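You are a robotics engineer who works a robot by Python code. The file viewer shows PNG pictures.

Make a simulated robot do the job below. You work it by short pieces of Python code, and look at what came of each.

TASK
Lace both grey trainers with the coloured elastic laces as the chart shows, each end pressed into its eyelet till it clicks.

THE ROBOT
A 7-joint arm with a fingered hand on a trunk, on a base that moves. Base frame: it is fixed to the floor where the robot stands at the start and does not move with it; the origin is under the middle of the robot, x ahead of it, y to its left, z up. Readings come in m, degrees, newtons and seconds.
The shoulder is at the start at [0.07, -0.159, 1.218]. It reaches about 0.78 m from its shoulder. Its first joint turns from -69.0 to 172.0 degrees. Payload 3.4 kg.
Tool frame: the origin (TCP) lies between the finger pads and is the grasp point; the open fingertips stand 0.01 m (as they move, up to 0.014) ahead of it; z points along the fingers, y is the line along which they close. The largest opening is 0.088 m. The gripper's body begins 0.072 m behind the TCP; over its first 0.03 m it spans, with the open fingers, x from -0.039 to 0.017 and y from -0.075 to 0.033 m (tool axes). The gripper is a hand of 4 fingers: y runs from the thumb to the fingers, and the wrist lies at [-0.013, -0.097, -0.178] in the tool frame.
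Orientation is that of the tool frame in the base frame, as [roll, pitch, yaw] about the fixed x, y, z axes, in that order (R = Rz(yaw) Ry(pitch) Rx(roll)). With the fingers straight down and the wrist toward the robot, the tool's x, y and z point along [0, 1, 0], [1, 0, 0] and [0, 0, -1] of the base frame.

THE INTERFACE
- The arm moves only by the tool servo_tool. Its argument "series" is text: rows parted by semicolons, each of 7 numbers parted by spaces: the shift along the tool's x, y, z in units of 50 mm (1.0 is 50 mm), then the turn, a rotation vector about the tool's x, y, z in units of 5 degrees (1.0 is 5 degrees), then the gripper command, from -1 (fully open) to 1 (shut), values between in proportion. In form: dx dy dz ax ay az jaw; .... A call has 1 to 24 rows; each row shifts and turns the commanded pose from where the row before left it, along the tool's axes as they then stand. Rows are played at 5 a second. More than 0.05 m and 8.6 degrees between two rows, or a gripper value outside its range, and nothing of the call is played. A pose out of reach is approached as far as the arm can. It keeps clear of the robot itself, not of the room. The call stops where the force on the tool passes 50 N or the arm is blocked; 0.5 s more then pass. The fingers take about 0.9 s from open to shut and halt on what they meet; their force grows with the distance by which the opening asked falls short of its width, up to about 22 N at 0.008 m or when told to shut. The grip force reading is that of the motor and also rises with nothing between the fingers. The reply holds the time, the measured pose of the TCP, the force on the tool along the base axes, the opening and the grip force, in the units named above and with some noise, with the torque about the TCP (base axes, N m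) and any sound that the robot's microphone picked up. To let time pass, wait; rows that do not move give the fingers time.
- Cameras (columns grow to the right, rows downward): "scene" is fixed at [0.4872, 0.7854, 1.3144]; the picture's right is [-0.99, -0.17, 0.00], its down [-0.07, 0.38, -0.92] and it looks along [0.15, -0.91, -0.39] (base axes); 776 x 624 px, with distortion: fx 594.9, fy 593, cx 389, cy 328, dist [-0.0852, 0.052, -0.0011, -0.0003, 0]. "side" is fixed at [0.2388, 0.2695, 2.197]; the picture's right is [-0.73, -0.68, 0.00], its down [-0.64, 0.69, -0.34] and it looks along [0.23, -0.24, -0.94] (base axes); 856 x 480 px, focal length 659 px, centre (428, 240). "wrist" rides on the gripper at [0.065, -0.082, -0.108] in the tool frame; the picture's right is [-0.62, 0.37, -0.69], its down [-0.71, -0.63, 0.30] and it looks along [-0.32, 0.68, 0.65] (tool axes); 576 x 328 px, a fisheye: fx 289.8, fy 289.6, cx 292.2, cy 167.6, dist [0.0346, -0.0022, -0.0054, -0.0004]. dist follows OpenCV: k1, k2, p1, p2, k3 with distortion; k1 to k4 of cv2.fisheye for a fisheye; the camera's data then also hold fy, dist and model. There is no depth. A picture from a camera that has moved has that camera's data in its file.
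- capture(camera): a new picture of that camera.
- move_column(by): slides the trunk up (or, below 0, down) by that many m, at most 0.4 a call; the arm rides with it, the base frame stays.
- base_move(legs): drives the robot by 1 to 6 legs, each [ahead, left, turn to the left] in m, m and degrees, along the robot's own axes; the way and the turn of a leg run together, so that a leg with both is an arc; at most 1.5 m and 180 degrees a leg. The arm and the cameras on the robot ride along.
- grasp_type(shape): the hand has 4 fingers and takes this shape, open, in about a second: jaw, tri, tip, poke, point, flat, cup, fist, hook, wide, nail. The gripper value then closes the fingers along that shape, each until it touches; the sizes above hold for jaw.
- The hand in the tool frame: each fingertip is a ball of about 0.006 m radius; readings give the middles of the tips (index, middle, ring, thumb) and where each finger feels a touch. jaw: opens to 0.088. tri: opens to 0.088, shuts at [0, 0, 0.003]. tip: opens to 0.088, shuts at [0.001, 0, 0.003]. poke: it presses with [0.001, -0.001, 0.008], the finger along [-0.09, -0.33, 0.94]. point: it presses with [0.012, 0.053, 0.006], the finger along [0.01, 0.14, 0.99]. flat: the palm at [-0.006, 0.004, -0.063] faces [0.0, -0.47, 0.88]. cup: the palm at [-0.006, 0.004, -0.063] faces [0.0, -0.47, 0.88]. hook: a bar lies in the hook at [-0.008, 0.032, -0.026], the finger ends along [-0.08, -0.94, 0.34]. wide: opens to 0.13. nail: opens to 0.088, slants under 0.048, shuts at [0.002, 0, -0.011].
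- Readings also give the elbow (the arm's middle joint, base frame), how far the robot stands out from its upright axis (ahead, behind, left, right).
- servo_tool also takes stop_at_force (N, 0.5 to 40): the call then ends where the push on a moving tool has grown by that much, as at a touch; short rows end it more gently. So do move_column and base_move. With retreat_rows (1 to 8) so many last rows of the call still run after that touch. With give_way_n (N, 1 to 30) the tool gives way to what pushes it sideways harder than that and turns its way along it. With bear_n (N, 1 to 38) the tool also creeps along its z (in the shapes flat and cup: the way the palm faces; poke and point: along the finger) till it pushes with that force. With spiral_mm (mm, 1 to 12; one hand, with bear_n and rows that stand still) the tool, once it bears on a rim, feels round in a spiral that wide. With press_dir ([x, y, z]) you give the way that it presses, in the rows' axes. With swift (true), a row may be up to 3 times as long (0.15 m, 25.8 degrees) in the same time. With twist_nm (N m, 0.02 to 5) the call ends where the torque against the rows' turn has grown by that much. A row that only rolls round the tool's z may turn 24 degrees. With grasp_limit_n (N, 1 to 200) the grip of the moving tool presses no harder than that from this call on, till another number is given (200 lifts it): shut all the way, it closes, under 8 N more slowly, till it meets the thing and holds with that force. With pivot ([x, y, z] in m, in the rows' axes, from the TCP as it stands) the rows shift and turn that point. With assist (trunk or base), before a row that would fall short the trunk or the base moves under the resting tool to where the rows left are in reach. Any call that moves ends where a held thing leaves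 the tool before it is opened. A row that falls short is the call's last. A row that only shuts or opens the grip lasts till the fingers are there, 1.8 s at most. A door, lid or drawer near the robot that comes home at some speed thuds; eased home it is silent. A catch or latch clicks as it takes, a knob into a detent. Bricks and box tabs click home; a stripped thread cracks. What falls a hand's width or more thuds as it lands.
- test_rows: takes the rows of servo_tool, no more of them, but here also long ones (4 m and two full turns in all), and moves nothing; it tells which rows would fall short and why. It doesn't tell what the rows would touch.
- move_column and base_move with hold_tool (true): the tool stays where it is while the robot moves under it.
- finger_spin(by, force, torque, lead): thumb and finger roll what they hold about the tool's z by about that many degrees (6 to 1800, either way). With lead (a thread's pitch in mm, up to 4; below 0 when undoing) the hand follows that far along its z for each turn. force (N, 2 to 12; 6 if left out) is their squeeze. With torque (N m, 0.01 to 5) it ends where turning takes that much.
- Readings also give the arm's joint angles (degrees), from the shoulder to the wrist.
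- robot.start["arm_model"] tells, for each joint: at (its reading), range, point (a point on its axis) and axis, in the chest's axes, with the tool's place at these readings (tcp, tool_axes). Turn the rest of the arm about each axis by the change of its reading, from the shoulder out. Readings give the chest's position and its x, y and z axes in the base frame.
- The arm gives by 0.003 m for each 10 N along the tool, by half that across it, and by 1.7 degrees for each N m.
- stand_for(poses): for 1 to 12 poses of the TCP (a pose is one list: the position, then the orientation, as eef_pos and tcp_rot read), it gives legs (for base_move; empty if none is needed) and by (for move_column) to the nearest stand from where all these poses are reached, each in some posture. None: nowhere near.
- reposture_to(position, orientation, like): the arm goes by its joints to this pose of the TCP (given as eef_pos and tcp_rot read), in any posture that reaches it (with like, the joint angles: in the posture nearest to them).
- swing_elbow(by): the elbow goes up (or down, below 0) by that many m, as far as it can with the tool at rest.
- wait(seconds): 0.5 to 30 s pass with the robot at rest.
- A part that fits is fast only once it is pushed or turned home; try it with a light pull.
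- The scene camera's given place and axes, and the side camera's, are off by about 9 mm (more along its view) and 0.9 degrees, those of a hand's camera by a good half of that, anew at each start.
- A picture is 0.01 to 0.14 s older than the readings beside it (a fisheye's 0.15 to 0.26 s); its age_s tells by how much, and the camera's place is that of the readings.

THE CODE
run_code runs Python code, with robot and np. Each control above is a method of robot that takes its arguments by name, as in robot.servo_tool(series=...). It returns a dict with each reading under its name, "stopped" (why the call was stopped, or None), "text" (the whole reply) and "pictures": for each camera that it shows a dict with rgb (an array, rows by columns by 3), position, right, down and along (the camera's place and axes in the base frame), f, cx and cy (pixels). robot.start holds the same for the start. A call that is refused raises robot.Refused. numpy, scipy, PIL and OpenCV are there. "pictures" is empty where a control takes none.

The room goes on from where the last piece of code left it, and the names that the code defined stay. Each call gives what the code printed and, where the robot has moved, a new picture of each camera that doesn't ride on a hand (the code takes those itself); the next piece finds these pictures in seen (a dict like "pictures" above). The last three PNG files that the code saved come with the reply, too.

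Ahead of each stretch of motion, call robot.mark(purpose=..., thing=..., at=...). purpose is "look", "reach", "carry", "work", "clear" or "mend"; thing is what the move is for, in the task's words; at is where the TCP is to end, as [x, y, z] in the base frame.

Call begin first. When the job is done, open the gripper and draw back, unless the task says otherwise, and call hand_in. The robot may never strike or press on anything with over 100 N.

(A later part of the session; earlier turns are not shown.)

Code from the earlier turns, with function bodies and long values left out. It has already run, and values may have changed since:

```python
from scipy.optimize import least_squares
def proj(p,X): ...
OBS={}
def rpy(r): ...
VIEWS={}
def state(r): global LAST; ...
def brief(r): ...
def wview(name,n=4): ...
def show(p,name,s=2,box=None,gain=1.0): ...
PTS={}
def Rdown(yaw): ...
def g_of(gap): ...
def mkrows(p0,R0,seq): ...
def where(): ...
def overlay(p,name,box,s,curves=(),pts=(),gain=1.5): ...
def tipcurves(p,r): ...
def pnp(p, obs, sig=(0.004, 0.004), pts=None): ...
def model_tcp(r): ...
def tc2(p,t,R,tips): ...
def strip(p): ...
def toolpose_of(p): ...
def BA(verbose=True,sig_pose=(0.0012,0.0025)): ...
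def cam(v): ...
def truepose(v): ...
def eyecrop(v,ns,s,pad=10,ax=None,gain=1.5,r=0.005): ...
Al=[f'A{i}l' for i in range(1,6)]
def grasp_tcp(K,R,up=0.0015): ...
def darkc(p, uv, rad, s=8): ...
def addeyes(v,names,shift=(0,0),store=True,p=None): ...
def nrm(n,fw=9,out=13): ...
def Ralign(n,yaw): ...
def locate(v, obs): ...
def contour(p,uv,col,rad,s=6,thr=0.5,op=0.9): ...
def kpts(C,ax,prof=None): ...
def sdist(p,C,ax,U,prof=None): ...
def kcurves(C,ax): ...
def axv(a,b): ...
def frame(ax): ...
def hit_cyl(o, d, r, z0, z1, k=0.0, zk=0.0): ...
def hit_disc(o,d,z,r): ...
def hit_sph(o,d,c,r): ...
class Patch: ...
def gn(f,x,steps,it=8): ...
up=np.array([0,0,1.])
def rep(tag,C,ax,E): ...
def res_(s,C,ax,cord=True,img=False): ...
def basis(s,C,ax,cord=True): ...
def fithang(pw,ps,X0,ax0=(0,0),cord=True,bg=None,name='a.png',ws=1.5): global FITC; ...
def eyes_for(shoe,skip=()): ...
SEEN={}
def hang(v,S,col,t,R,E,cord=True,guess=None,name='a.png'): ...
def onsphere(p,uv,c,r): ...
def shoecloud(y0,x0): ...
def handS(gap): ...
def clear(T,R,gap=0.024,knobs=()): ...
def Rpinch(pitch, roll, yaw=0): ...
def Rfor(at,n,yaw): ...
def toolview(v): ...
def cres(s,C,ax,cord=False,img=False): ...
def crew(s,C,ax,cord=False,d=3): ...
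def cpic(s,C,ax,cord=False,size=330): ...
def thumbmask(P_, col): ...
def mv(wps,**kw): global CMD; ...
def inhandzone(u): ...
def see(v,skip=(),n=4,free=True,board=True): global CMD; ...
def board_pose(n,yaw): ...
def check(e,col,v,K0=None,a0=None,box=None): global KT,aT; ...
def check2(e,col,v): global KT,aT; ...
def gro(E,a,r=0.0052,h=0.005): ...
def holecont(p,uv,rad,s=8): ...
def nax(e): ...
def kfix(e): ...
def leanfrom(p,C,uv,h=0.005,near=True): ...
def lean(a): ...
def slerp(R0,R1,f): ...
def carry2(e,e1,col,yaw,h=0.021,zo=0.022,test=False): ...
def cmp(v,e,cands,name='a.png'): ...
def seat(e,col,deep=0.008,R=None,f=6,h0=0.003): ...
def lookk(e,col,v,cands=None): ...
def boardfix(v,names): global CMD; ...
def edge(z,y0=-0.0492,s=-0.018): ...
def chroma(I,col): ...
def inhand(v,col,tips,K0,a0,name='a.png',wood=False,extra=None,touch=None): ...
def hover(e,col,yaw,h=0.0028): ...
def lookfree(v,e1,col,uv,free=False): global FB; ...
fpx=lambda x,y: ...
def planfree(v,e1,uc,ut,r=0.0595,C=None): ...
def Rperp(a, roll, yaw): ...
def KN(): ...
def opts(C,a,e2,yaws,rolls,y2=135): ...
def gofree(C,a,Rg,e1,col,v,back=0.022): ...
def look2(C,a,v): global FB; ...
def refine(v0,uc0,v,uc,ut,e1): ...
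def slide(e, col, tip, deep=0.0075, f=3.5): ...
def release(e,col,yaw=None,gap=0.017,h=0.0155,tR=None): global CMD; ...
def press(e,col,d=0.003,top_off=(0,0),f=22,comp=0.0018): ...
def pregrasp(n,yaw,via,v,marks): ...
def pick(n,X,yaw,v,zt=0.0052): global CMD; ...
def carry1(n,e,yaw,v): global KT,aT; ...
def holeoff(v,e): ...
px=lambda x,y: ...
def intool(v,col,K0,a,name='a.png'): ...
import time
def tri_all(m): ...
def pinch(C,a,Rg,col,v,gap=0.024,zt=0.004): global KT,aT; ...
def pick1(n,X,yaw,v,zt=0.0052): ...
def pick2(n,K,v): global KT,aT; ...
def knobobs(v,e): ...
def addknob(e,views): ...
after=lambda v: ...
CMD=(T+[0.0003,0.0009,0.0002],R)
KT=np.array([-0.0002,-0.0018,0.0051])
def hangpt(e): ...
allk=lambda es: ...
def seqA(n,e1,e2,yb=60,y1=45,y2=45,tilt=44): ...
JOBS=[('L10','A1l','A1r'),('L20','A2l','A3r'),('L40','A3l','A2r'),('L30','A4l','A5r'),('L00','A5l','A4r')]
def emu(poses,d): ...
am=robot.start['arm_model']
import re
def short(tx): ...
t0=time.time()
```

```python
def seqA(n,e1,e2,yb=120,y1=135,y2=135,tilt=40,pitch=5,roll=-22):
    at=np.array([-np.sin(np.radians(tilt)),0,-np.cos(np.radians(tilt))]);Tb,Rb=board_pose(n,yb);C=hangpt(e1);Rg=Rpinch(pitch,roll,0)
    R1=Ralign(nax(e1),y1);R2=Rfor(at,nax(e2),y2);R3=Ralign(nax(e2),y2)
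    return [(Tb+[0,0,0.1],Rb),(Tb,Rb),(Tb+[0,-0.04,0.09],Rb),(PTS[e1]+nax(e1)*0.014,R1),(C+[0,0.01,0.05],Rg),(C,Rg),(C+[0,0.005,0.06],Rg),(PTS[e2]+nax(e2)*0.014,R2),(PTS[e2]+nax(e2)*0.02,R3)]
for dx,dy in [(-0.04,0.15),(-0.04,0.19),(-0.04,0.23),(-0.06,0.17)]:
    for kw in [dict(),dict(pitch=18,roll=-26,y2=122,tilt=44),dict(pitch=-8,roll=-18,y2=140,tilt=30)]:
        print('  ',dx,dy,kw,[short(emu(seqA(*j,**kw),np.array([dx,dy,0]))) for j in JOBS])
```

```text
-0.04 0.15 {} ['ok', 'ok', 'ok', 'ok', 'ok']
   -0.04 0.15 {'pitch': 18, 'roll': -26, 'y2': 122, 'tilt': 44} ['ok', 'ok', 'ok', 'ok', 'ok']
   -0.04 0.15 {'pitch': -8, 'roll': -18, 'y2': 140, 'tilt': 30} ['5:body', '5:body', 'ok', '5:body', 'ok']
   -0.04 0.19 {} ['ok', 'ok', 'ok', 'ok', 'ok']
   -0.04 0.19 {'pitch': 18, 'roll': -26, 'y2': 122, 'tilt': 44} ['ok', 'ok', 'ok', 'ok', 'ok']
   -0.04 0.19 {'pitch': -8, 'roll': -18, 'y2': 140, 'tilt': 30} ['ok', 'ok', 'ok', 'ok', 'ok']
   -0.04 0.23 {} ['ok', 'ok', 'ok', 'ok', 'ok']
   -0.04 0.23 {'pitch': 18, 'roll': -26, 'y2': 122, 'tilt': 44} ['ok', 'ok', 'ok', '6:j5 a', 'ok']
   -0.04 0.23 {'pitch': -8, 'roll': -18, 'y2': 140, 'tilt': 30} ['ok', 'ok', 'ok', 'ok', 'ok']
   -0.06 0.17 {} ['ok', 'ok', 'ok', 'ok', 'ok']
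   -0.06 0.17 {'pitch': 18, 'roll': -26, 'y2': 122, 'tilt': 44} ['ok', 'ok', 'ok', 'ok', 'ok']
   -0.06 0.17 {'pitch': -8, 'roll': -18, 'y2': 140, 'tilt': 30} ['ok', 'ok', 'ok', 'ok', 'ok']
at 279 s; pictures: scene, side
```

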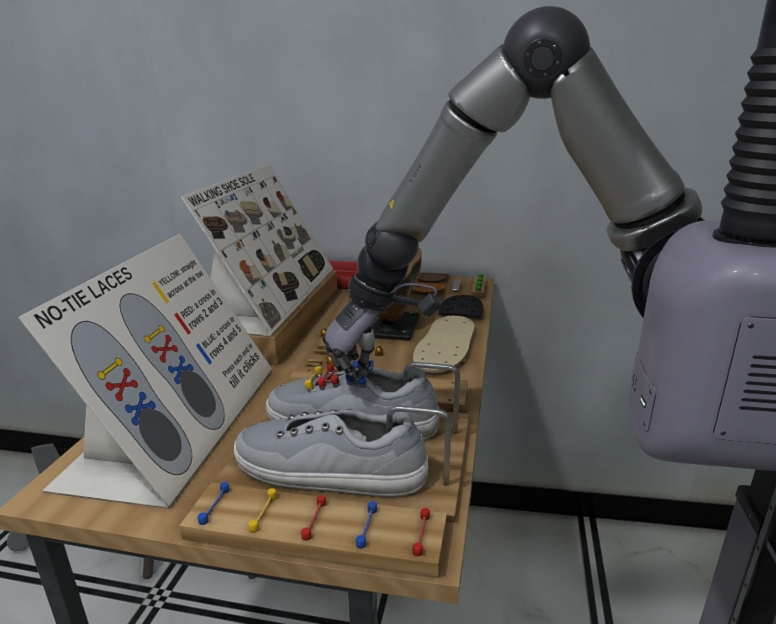

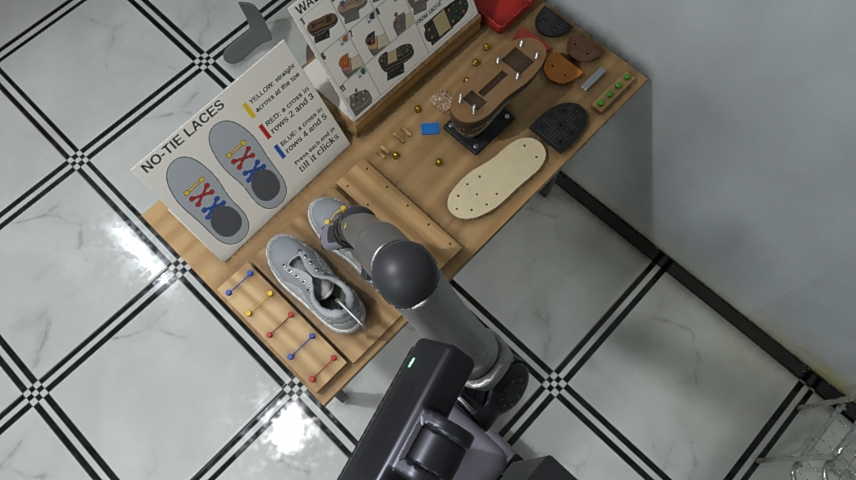

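```python
T,R=CMD;n=nax('B5l');Rb=Rdown(120);Tu=np.array([0.785,0.07,0.965])
wps=[(T+n*0.024,R,1.0),(np.array([0.70,0.06,0.955]),slerp(R,Rb,0.5),g_of(0.012)),(Tu,Rb,g_of(0.024))]
print(mv(wps,v=0.022,blend=0.015,test=True)['text'][:30])
robot.mark(purpose='clear',thing='blue lace',at=Tu.tolist())
mv(wps,v=0.022,blend=0.015)
see('a0');show(VIEWS['a0'],'a.png',2,gain=1.2)
robot.mark(purpose='reach',thing='yellow lace',at=(Tu+[-0.05,0.185,0]).tolist())
r=state(robot.base_move(legs=[[-0.05,0.185,0]]));brief(r);print([l for l in r['text'].split('\n') if l.startswith(('robot x','chest'))])
CMD=(np.array(r['eef_pos']),rpy(r['tcp_rot']))
t,R=see('a1');show(VIEWS['a1'],'b.png',2,gain=1.2);print(SEEN['a1'].keys())
```

```text
every row is in reach
fingerti
{'stopped': None, 'clock': 281.0, 'eef_pos': [0.7857, 0.0692, 0.9653], 'tcp_rot': [180.0, 0.2, 120.2], 'wrist_force': [0.3, -0.2, 0.4], 'finger_gap': 0.0247, 'finger_force': 0.1, 'joint angles': [139.3, 0.7, -12.1, 90.4, -118.5, 33.2, 93.4]}
   >> joints allow a turn about the tool's z of: [30.0, -80.0]
a0 marks 15 of 15 res 0.78 true-eef [-1.7  0.5 -1.1] true-cmd [-1.  -0.3 -0.8]
{'stopped': None, 'clock': 282.9, 'eef_pos': [0.7345, 0.2556, 0.9647], 'tcp_rot': [179.9, 0.3, 120.2], 'wrist_force': [0.0, 0.8, 0.9], 'finger_gap': 0.0247, 'finger_force': 0.0, 'joint angles': [139.3, 0.8, -11.9, 90.6, -118.4, 33.0, 93.3]}
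['robot x, y, heading: [0.153, 0.4236, 0.1]', 'chest position: [0.1505, 0.425, 1.1181]', 'chest axes: [[1.0, 0.0007, -0.0006], [-0.0007, 1.0, 0.0004], [0.0006, -0.0004, 1.0]]']
a1 marks 6 of 6 res 0.44 true-eef [ 1.1 -1.6  0.2] true-cmd [ 1.1 -1.6  0.2]
dict_keys(['L00', 'L10', 'L11', 'L20', 'L21', 'L30'])
at 283 s; pictures: scene, side, a.png, b.png
```

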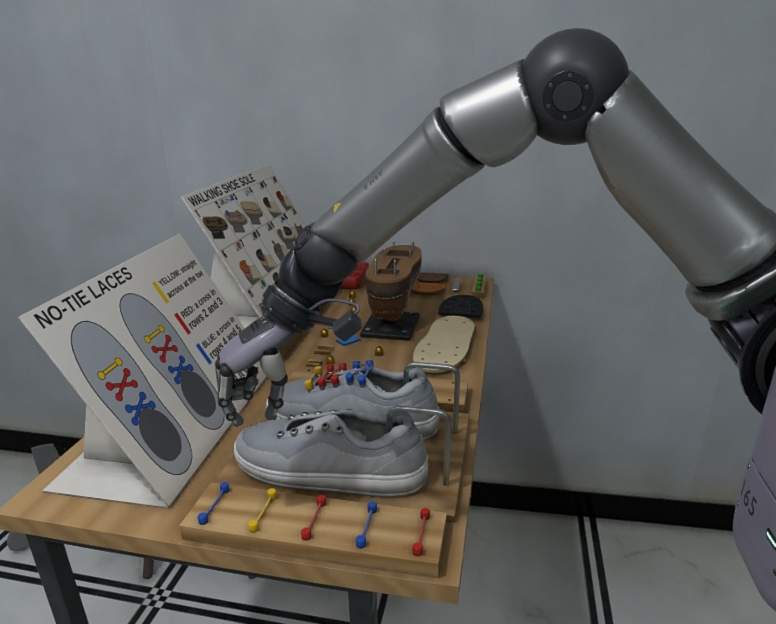

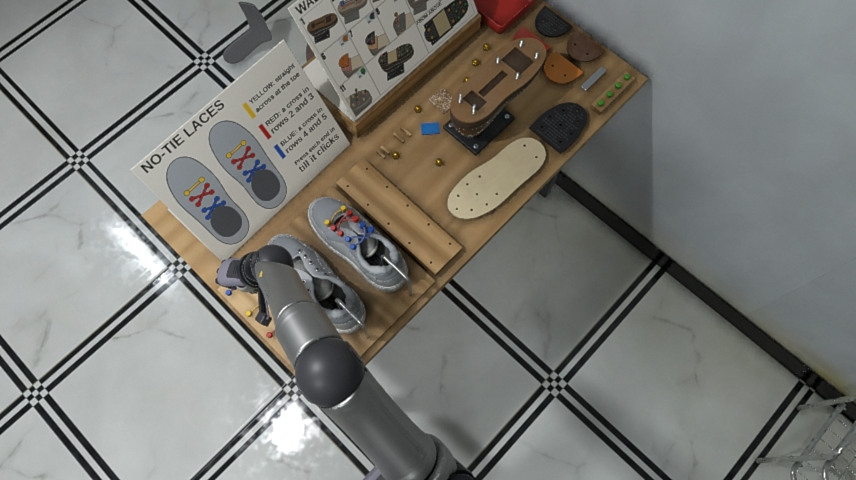

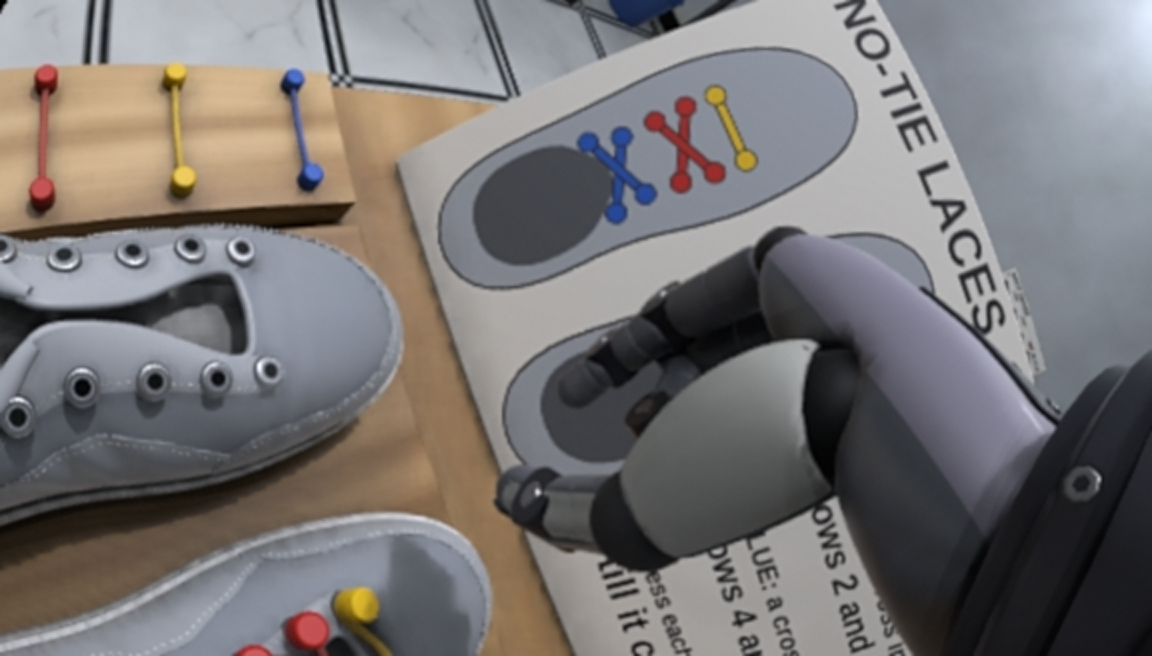

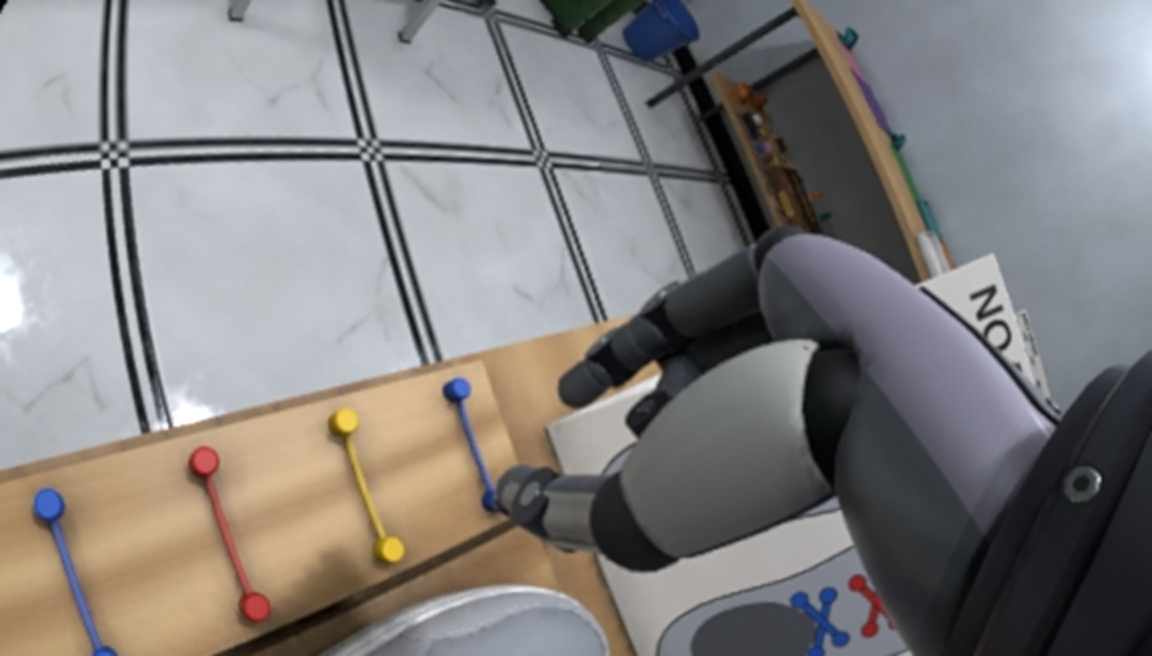

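```python
for m in ['A1l','A2l','A3l','A4l','A1r','A2r','A3r','A4r','A5r']:
    X,k,rms,sd=tri_all(m);print(m,k,((X-PTS[m])*1000).round(1),end='; ')
print()
X=pregrasp('L10',120,[],'ya',['L10','L20','L00'])
K=pick1('L10',X,120,'yb')
```

```text
A1l 28 [ 0.2  0.2 -0.4]; A2l 27 [ 0.1  0.1 -0.4]; A3l 28 [ 0.1  0.2 -0.7]; A4l 25 [ 0.   0.2 -0.4]; A1r 66 [ 0.   0.1 -0.1]; A2r 66 [-0.1 -0.   0.2]; A3r 66 [-0.1  0.   0.1]; A4r 57 [ 0.  0. -0.]; A5r 63 [ 0.  -0.   0.3]; 
{'stopped': None, 'clock': 284.6, 'eef_pos': [0.7406, 0.2827, 0.8525], 'tcp_rot': [180.0, 0.3, 120.2], 'wrist_force': [0.2, -0.1, -0.2], 'finger_gap': 0.0247, 'finger_force': 0.0, 'joint angles': [124.0, 8.4, 0.7, 87.6, -108.8, 17.4, 75.9]}
   >> joints allow a turn about the tool's z of: [150.0, -70.0]
ya marks 0 of 1 res None true-eef [ 0.4 -0.8 -1. ] true-cmd [0.4 0.1 0.6]
L10 [-2.4  0.2] 0.97
L20 [0.  1.2] 0.97
L00 [-2.9  0.3] 0.84
res [[0.2, 0.4], [-0.2, -0.5], [0.2, 0.1]] true-eef [-0.2 -0.7  1.9]
knob seen vs map [-0.   0.3  0. ] 11.26
{'stopped': "stopped in row 6: the force on the tool changed by as much as was asked; the commanded pose now lies on the row's line, as far along as the tool got", 'clock': 286.5, 'eef_pos': [0.7399, 0.2833, 0.8337], 'tcp_rot': [179.8, -0.4, 120.2], 'wrist_force': [-0.5, 0.7, 0.0], 'finger_gap': 0.0233, 'finger_force': 0.1, 'joint angles': [120.6, 10.3, 2.6, 85.9, -107.0, 16.2, 72.2]}
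   >> joints allow a turn about the tool's z of: [140.0, -70.0] | stopped in row 6: the force on the tool changed by as much as was asked; the commanded pose now lies on the row's line, as far along as the tool got
[[-0.0003, 0.0171, 0.0037], [-0.0071, -0.0031, -0.0395], [-0.0211, -0.0059, -0.0473], [0.0, -0.0174, 0.001]]
knob in tool [ 0.2 -0.5  5.4]
at 287 s; pictures: scene, side, a.png, b.png, c.png
```

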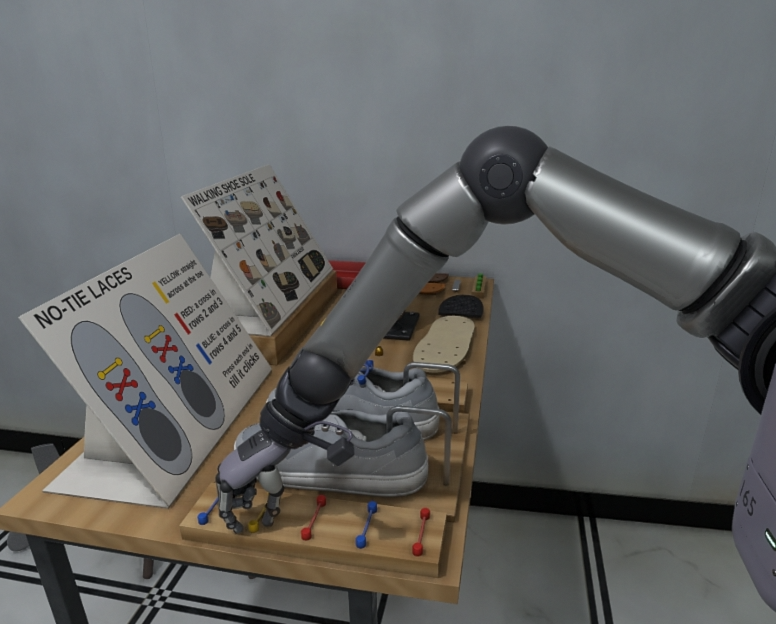

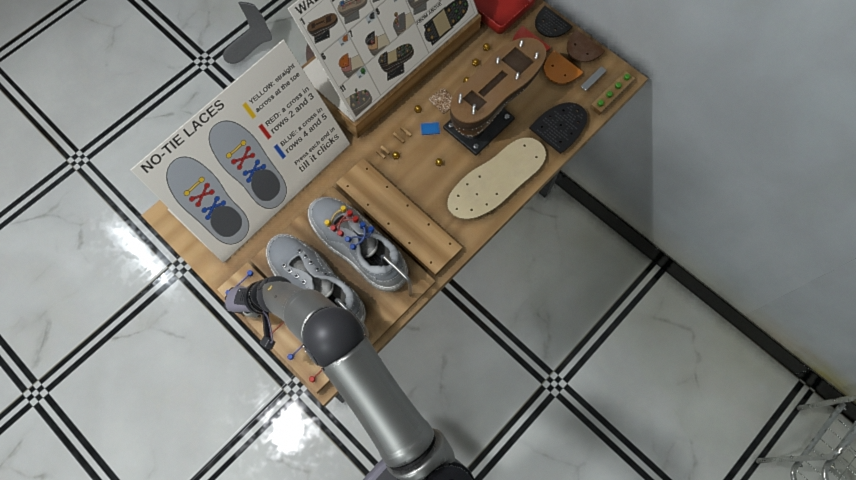

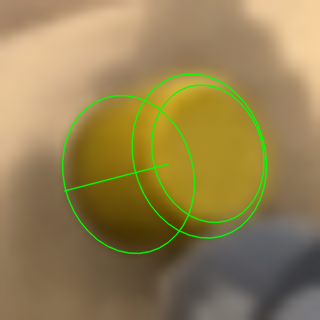

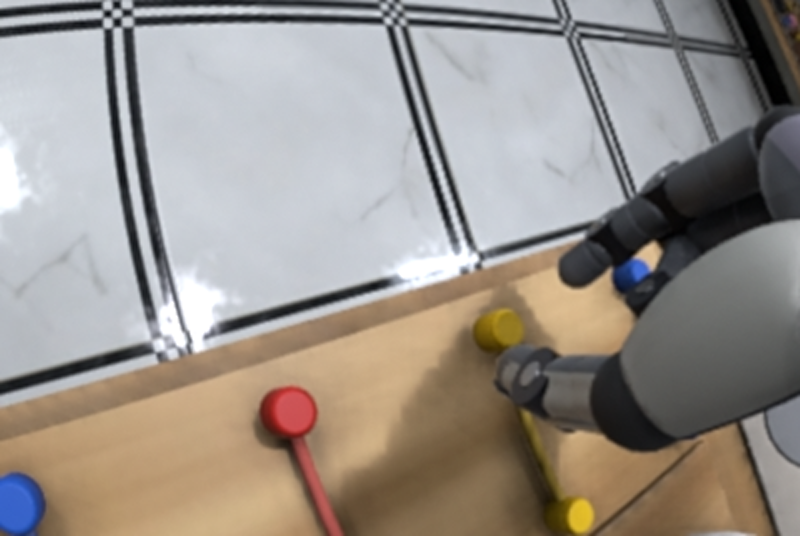

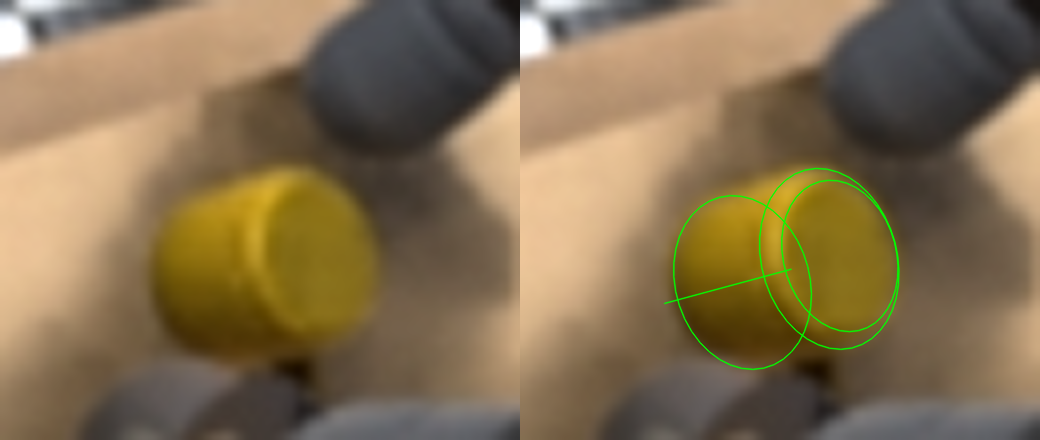

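```python
def held():
    t_=LAST.get('touch') or [None]*4
    return bool(t_[0] and t_[3] and abs(t_[0][1]-t_[3][1]-0.012)<0.0028 and max(t_[0][2],t_[3][2])<0.007)
for m in ['A1l','A2l','A3l','A4l']: PTS[m]=tri_all(m)[0]
pick2('L10',K,'yc');K0=KT.copy()
if held() and abs(K0[0]-0.0004)<0.0016:
    carry1('L10','A1l',122,'yd');KT=K0;t,R=check('A1l','y','yd');holeoff('yd','A1l');print(list(SEEN['yd']))
```

```text
{'stopped': None, 'clock': 287.3, 'eef_pos': [0.7415, 0.2823, 0.8331], 'tcp_rot': [179.7, -0.4, 120.2], 'wrist_force': [-0.1, 0.4, 0.7], 'finger_gap': 0.0079, 'finger_force': 3.8, 'joint angles': [120.6, 10.2, 2.5, 85.7, -107.1, 16.4, 72.4]}
   >> touch: [[0.0021, 0.0085, 0.0074], -, -, [0.0001, -0.0059, 0.0035]] | joints allow a turn about the tool's z of: [140.0, -70.0]
[[0.0011, 0.0105, 0.0044], [-0.0071, -0.0031, -0.0395], [-0.0211, -0.0059, -0.0473], [0.0007, -0.012, 0.0021]] dx 0
in hand: centre [-0.4  0.8  6.9] axis [-0.04  0.04 -1.  ] tip [ 0.2  0.2 20.9] cost 84.6 mid [1.2 1.3 5.4]
at 287 s; pictures: scene, side, c.png
```

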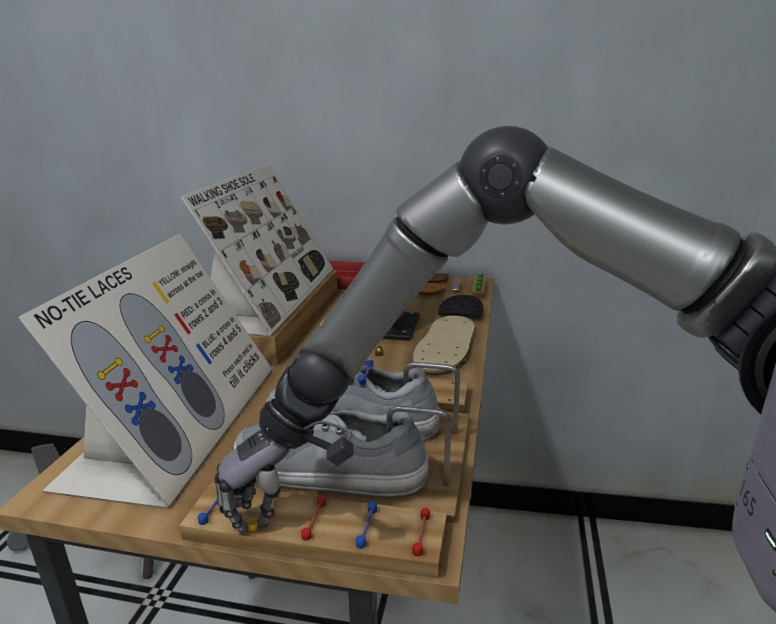

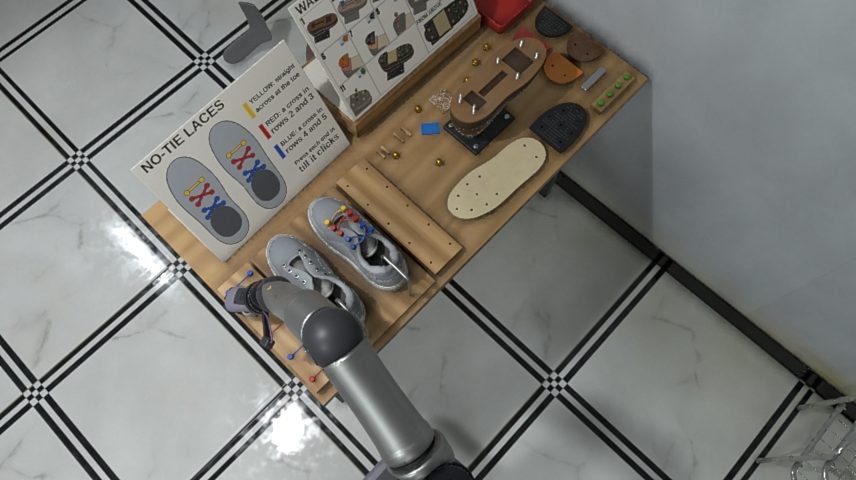

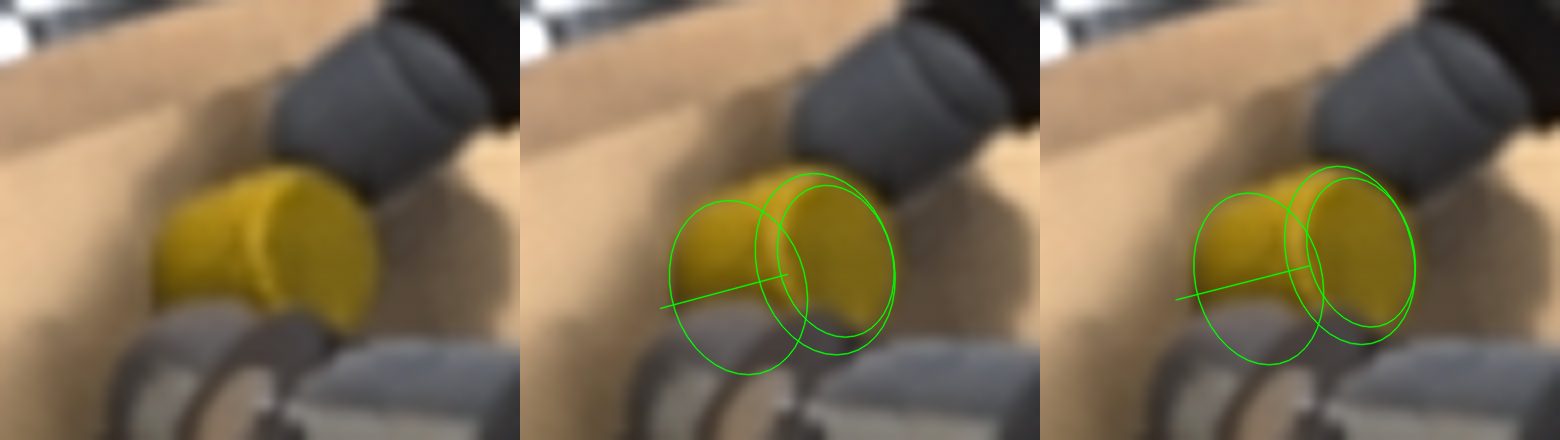

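```python
wview('yc2');pt=toolview('yc2');overlay(pt,'c.png',(240,185,305,240),6,kcurves(np.array([0.0003,-0.0005,0.0054]),-up),gain=1.5)
carry1('L10','A1l',122,'yd');KT=np.array([0.0003,-0.0005,0.0054]);t,R=check('A1l','y','yd');holeoff('yd','A1l');print(list(SEEN['yd']))
```

```text
{'stopped': None, 'clock': 290.6, 'eef_pos': [0.7476, 0.164, 0.9048], 'tcp_rot': [-173.1, 0.5, 121.9], 'wrist_force': [-0.1, -0.3, 0.0], 'finger_gap': 0.0087, 'finger_force': 6.3, 'joint angles': [123.6, 6.4, -21.0, 73.0, -123.8, 43.2, 93.4]}
   >> touch: [[0.0015, 0.0046, 0.0023], -, -, [0.0005, -0.0063, 0.0023]] | joints allow a turn about the tool's z of: [50.0, -40.0]
[[0.0006, 0.0086, 0.0025], [-0.0062, -0.0027, -0.0487], [-0.0215, -0.0041, -0.0552], [0.0003, -0.0116, 0.002]]
yd marks 7 of 9 res 0.54 true-eef [ 0.8 -0.3 -0.7] true-cmd [ 1.7 -1.3 -2.7]
in hand: centre [ 0.6 -1.   4.9] axis [-0.02  0.07 -1.  ] tip [ 0.9 -1.9 18.9] cost 54.8 mid [ 1.3 -0.8  2.3]
centre rel eyelet [ 3.1  0.9 17.4] tip [ 0.8 -0.3  3.7] lean [10.  5.]
hole px [-0.1 -0.1] contrast 50 off mm [-0.   0.1 -0. ]
['A2l', 'A3l', 'A4l', 'A2r', 'L00', 'L01', 'L20']
at 292 s; pictures: scene, side, c.png, a.png, b.png
```

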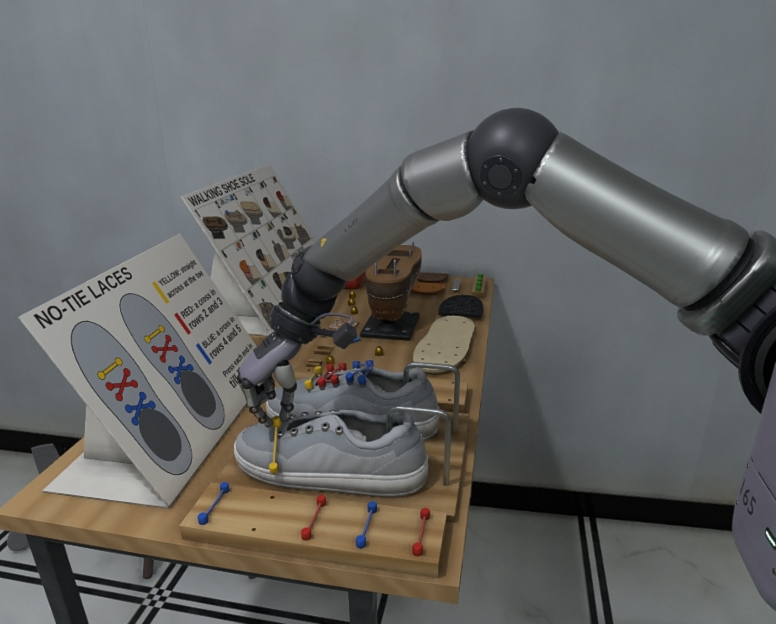

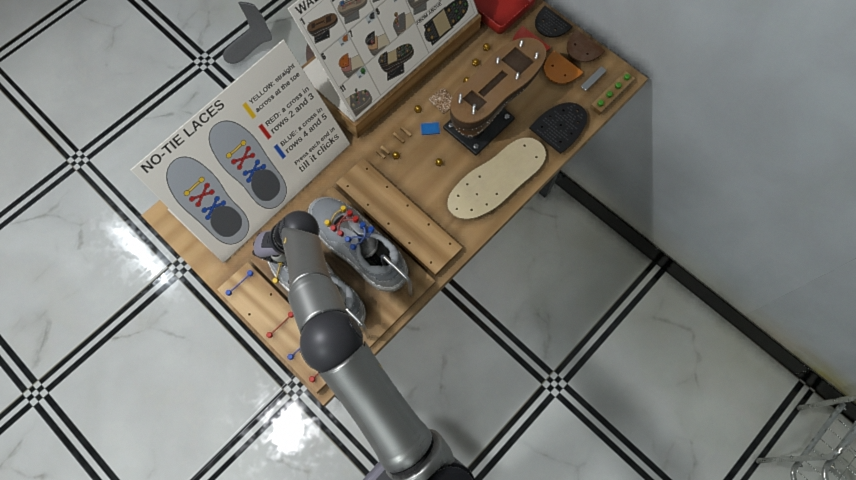

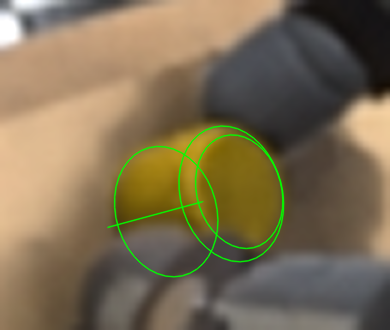

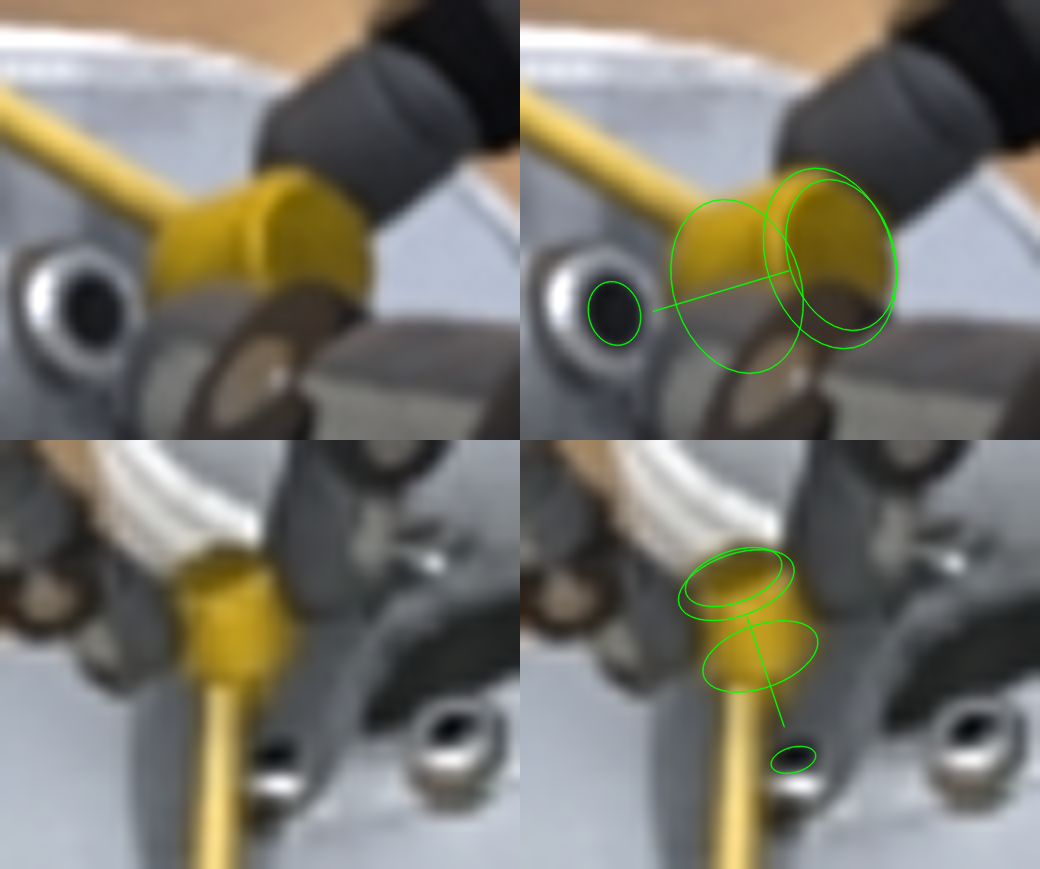

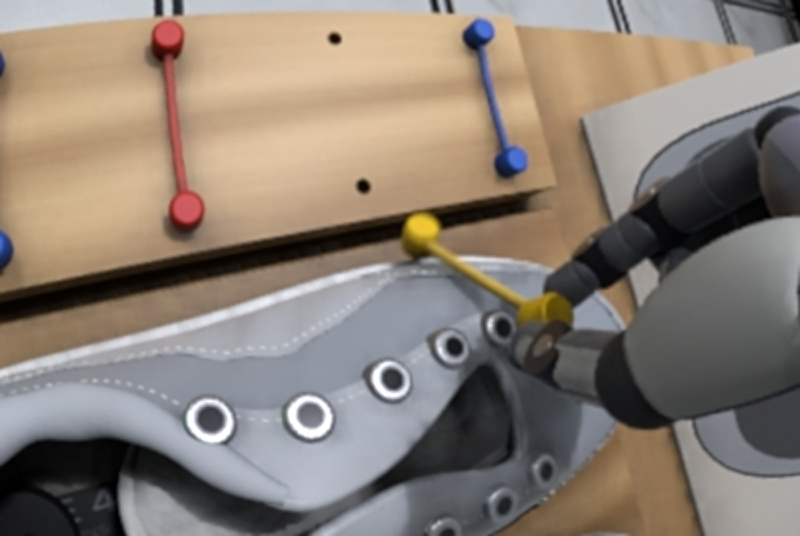

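```python
slide('A1l','y',(0.5,-0.3,3.9),deep=0.0075,f=3)
t,R=check2('A1l','y','ye')
```

```text
{'stopped': "stopped in row 5: the force on the tool changed by as much as was asked; the commanded pose now lies on the row's line, as far along as the tool got", 'clock': 294.0, 'eef_pos': [0.7471, 0.1641, 0.8974], 'tcp_rot': [-173.1, 0.5, 121.9], 'wrist_force': [-0.3, -1.0, 1.9], 'finger_gap': 0.0085, 'finger_force': 6.0, 'joint angles': [122.9, 6.6, -20.7, 73.2, -123.0, 42.4, 92.5]}
   >> touch: [[0.0008, 0.0049, 0.003], -, -, [-0.0007, -0.0067, 0.0029]] | joints allow a turn about the tool's z of: [50.0, -40.0] | stopped in row 5: the force on the tool changed by as much as was asked; the commanded pose now lies on the row's line, as far along as the tool got
tip by reading [-0.  -0.2 -3.5] [[0.0006, 0.0086, 0.0025], [-0.0062, -0.0027, -0.0487], [-0.021, -0.0034, -0.0563], [0.0003, -0.0116, 0.002]]
ye marks 8 of 9 res 1.2 true-eef [ 0.2  0.2 -0.6] true-cmd [ 0.2  0.2 -0.6]
in hand: centre [ 0.2 -0.6  5.7] axis [-0.06  0.05 -1.  ] tip [ 1.1 -1.4 19.6] cost 62.3 mid [-0.2 -0.9  2.9]
centre rel eyelet [2.5 1.3 9.3] along 9.6 tip [ 0.1  0.6 -4.5] lean [10.  3.]
at 294 s; pictures: scene, side, a.png, b.png
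```

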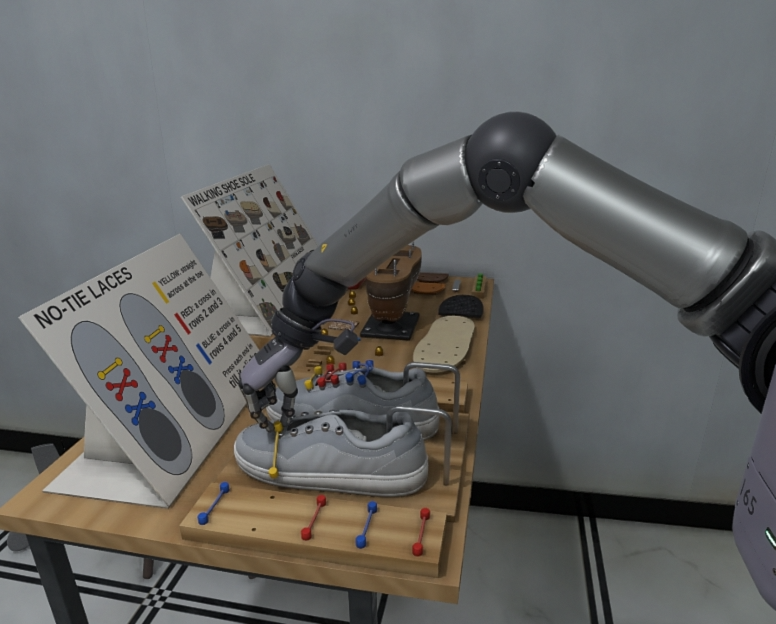

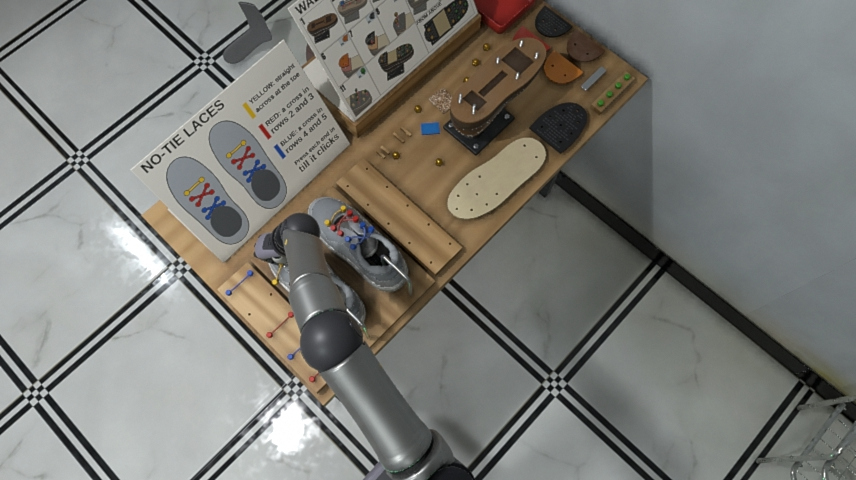

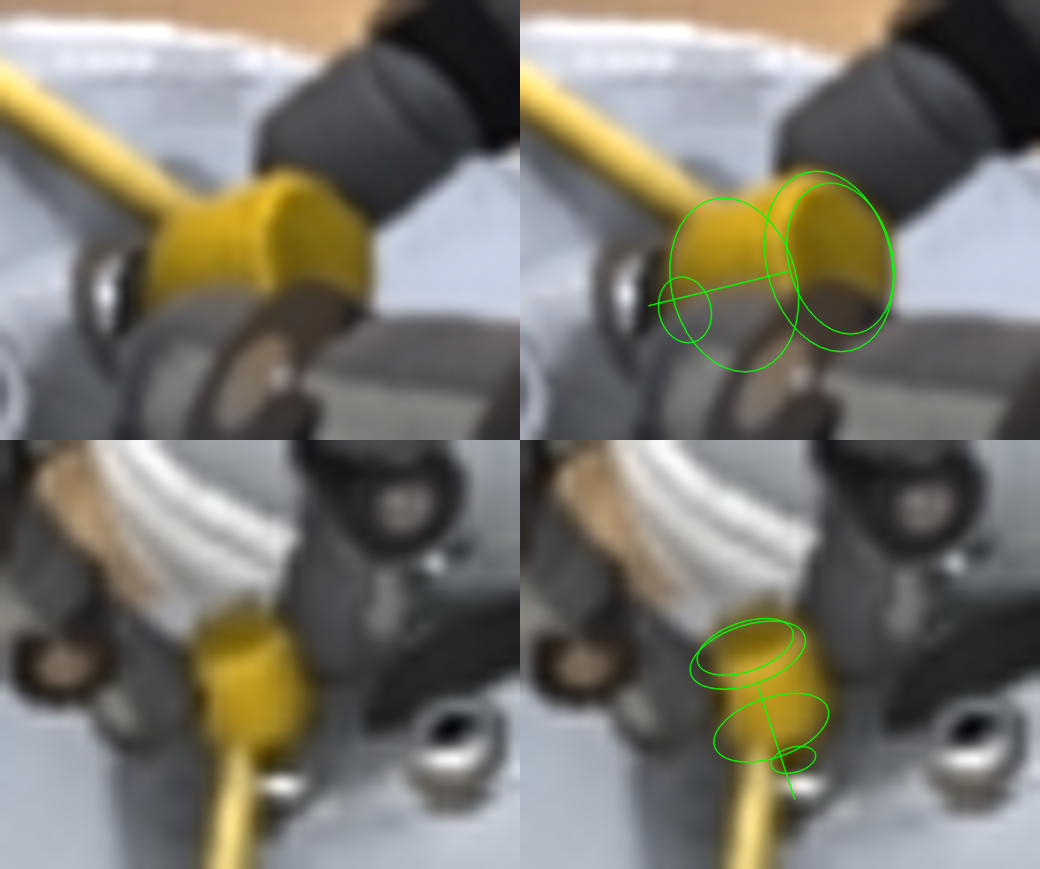

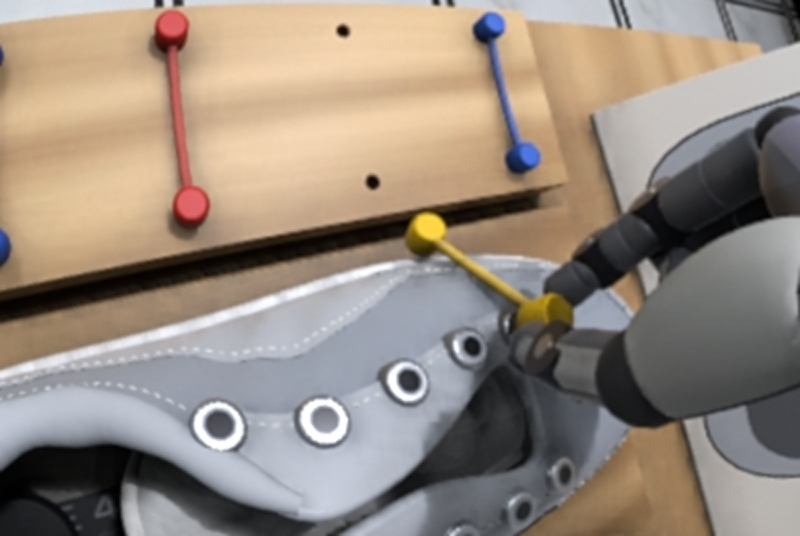

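```python
release('A1l','y',122,tR=(t,R))
lookk('A1l','y','yf')
def remap(m,views,prior=0.0012,scene=True):
    o=[]
    for v in views:
        if v not in SEEN or len(SEEN[v])<5: continue
        c=cam(v);d=c['position']-PTS[m];L=np.linalg.norm(d);u=proj(c,PTS[m])[0]
        if inhandzone(u) or not(8<u[0]<570 and 8<u[1]<319) or nax(m)@d/L<0.35: continue
        x,cn=darkc(c,u,max(1.5,0.0023*290/L))
        if cn>15: o.append((c,x,0.25 if L<0.18 else 0.4))
    if scene and 'sc' in OBS[m]: o.append((cam('sc'),OBS[m]['sc'],0.15))
    f=lambda X:np.r_[np.ravel([(proj(c,X)[0]-u)/s for c,u,s in o]),(X-PTS[m])/prior]
    s=least_squares(f,PTS[m],x_scale=0.001,loss='soft_l1');print(m,len(o),((s.x-PTS[m])*1000).round(1),'rms',np.sqrt(np.mean(s.fun**2)).round(2));return s.x
V=list(VIEWS)
for m in Al[1:]: X=remap(m,V)
PTS['A5l']=X
```

```text
{'stopped': None, 'clock': 295.6, 'eef_pos': [0.7476, 0.1642, 0.8969], 'tcp_rot': [-173.1, 0.5, 121.9], 'wrist_force': [-0.2, -0.2, -0.7], 'finger_gap': 0.0184, 'finger_force': 0.0, 'joint angles': [122.8, 6.6, -20.7, 73.1, -123.0, 42.4, 92.5]}
   >> joints allow a turn about the tool's z of: [50.0, -40.0]
{'stopped': None, 'clock': 296.8, 'eef_pos': [0.747, 0.165, 0.9132], 'tcp_rot': [-173.1, 0.5, 121.9], 'wrist_force': [-0.2, -0.9, -0.8], 'finger_gap': 0.0141, 'finger_force': 5.4, 'joint angles': [124.5, 5.8, -21.7, 73.5, -123.4, 43.8, 93.6]}
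   >> joints allow a turn about the tool's z of: [50.0, -50.0]
{'stopped': None, 'clock': 298.0, 'eef_pos': [0.7469, 0.165, 0.9133], 'tcp_rot': [-173.1, 0.5, 121.9], 'wrist_force': [-0.2, 0.5, -0.2], 'finger_gap': 0.0, 'finger_force': 6.0, 'joint angles': [124.5, 5.7, -21.7, 73.5, -123.4, 43.9, 93.6]}
   >> mean force: [0.05, -0.02, 0.19] | joints allow a turn about the tool's z of: [50.0, -50.0]
[[0.002, 0.0015, 0.0032], [-0.0079, -0.0031, -0.0418], [-0.0214, -0.0055, -0.0479], [-0.0012, -0.0069, 0.0026]]
yf marks 8 of 9 res 1.16 true-eef [ 0.7 -0.3 -2.3] true-cmd [ 0.4  0.3 -0.2]
A2l 36 [ 0.   0.  -0.1] rms 0.44
A3l 28 [-0.  -0.1  0.1] rms 0.43
A4l 22 [-0.  0. -0.] rms 0.46
A5l 15 [-0.5  1.2  0. ] rms 0.71
at 298 s; pictures: scene, side, b.png, a.png
```

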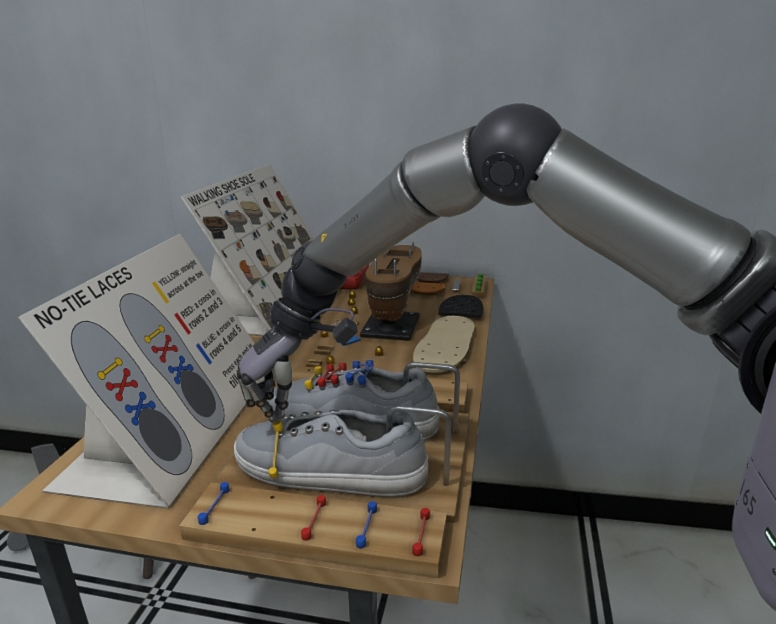

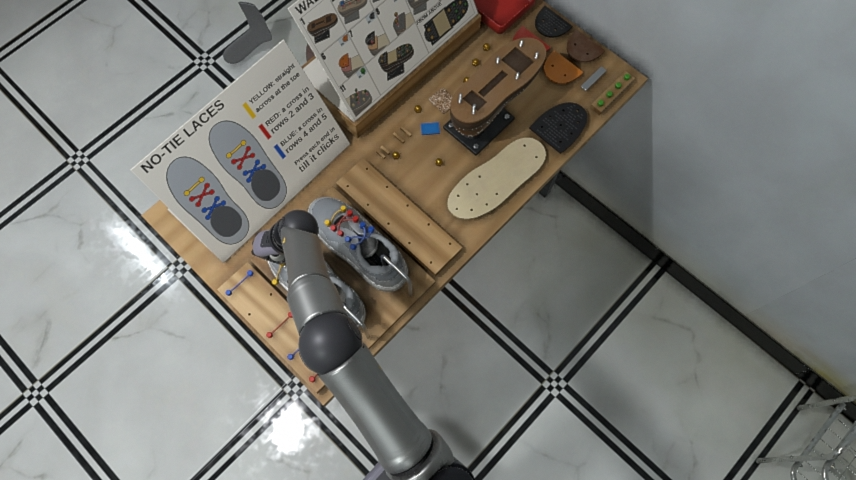

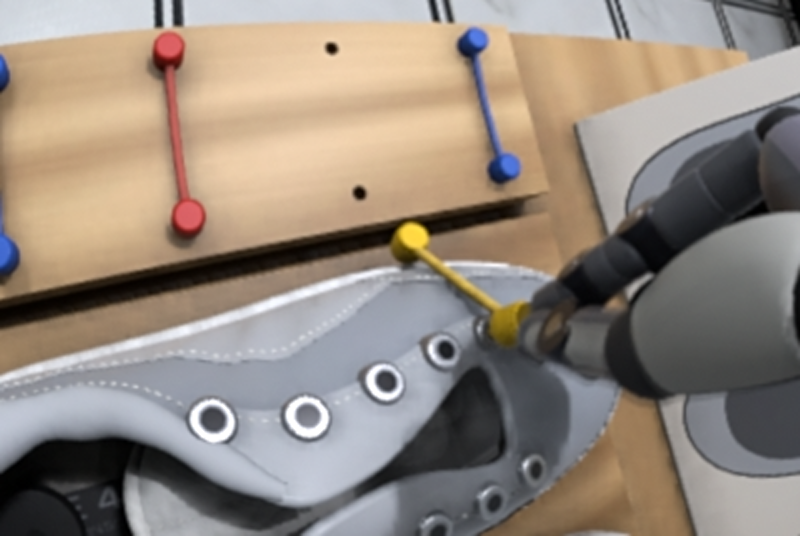

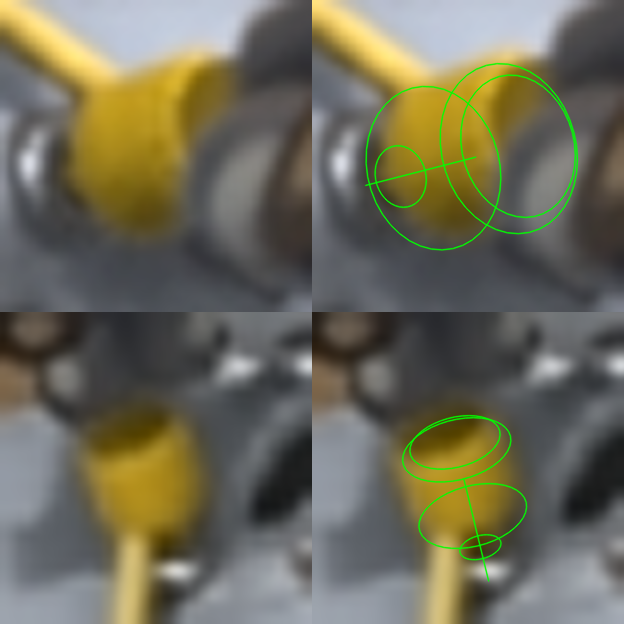

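```python
r=press('A1l','y',top_off=(0.8,0.8),d=0.003,comp=0.0026)
t,R=see('yg',free=False);show(VIEWS['yg'],'b.png',2,(0,60,400,328),gain=1.3)
```

```text
{'stopped': None, 'clock': 300.1, 'eef_pos': [0.7455, 0.1637, 0.9004], 'tcp_rot': [-173.8, 0.6, 122.1], 'wrist_force': [3.0, 2.0, 10.3], 'finger_gap': 0.0, 'finger_force': 5.0, 'joint angles': [123.4, 6.9, -20.8, 73.8, -122.0, 42.5, 91.2]}
   >> joints allow a turn about the tool's z of: [50.0, -50.0] | heard: snap
TCP above eyelet 18.6 [[0.0022, 0.0033, 0.0033], [-0.0077, -0.0026, -0.0467], [-0.0213, -0.0042, -0.054], [-0.0008, -0.0035, 0.0025]]
yg marks 8 of 9 res 0.56 true-eef [ 0.7  0.6 -0.6] true-cmd [1.7 1.9 7. ]
at 300 s; pictures: scene, side, b.png
```

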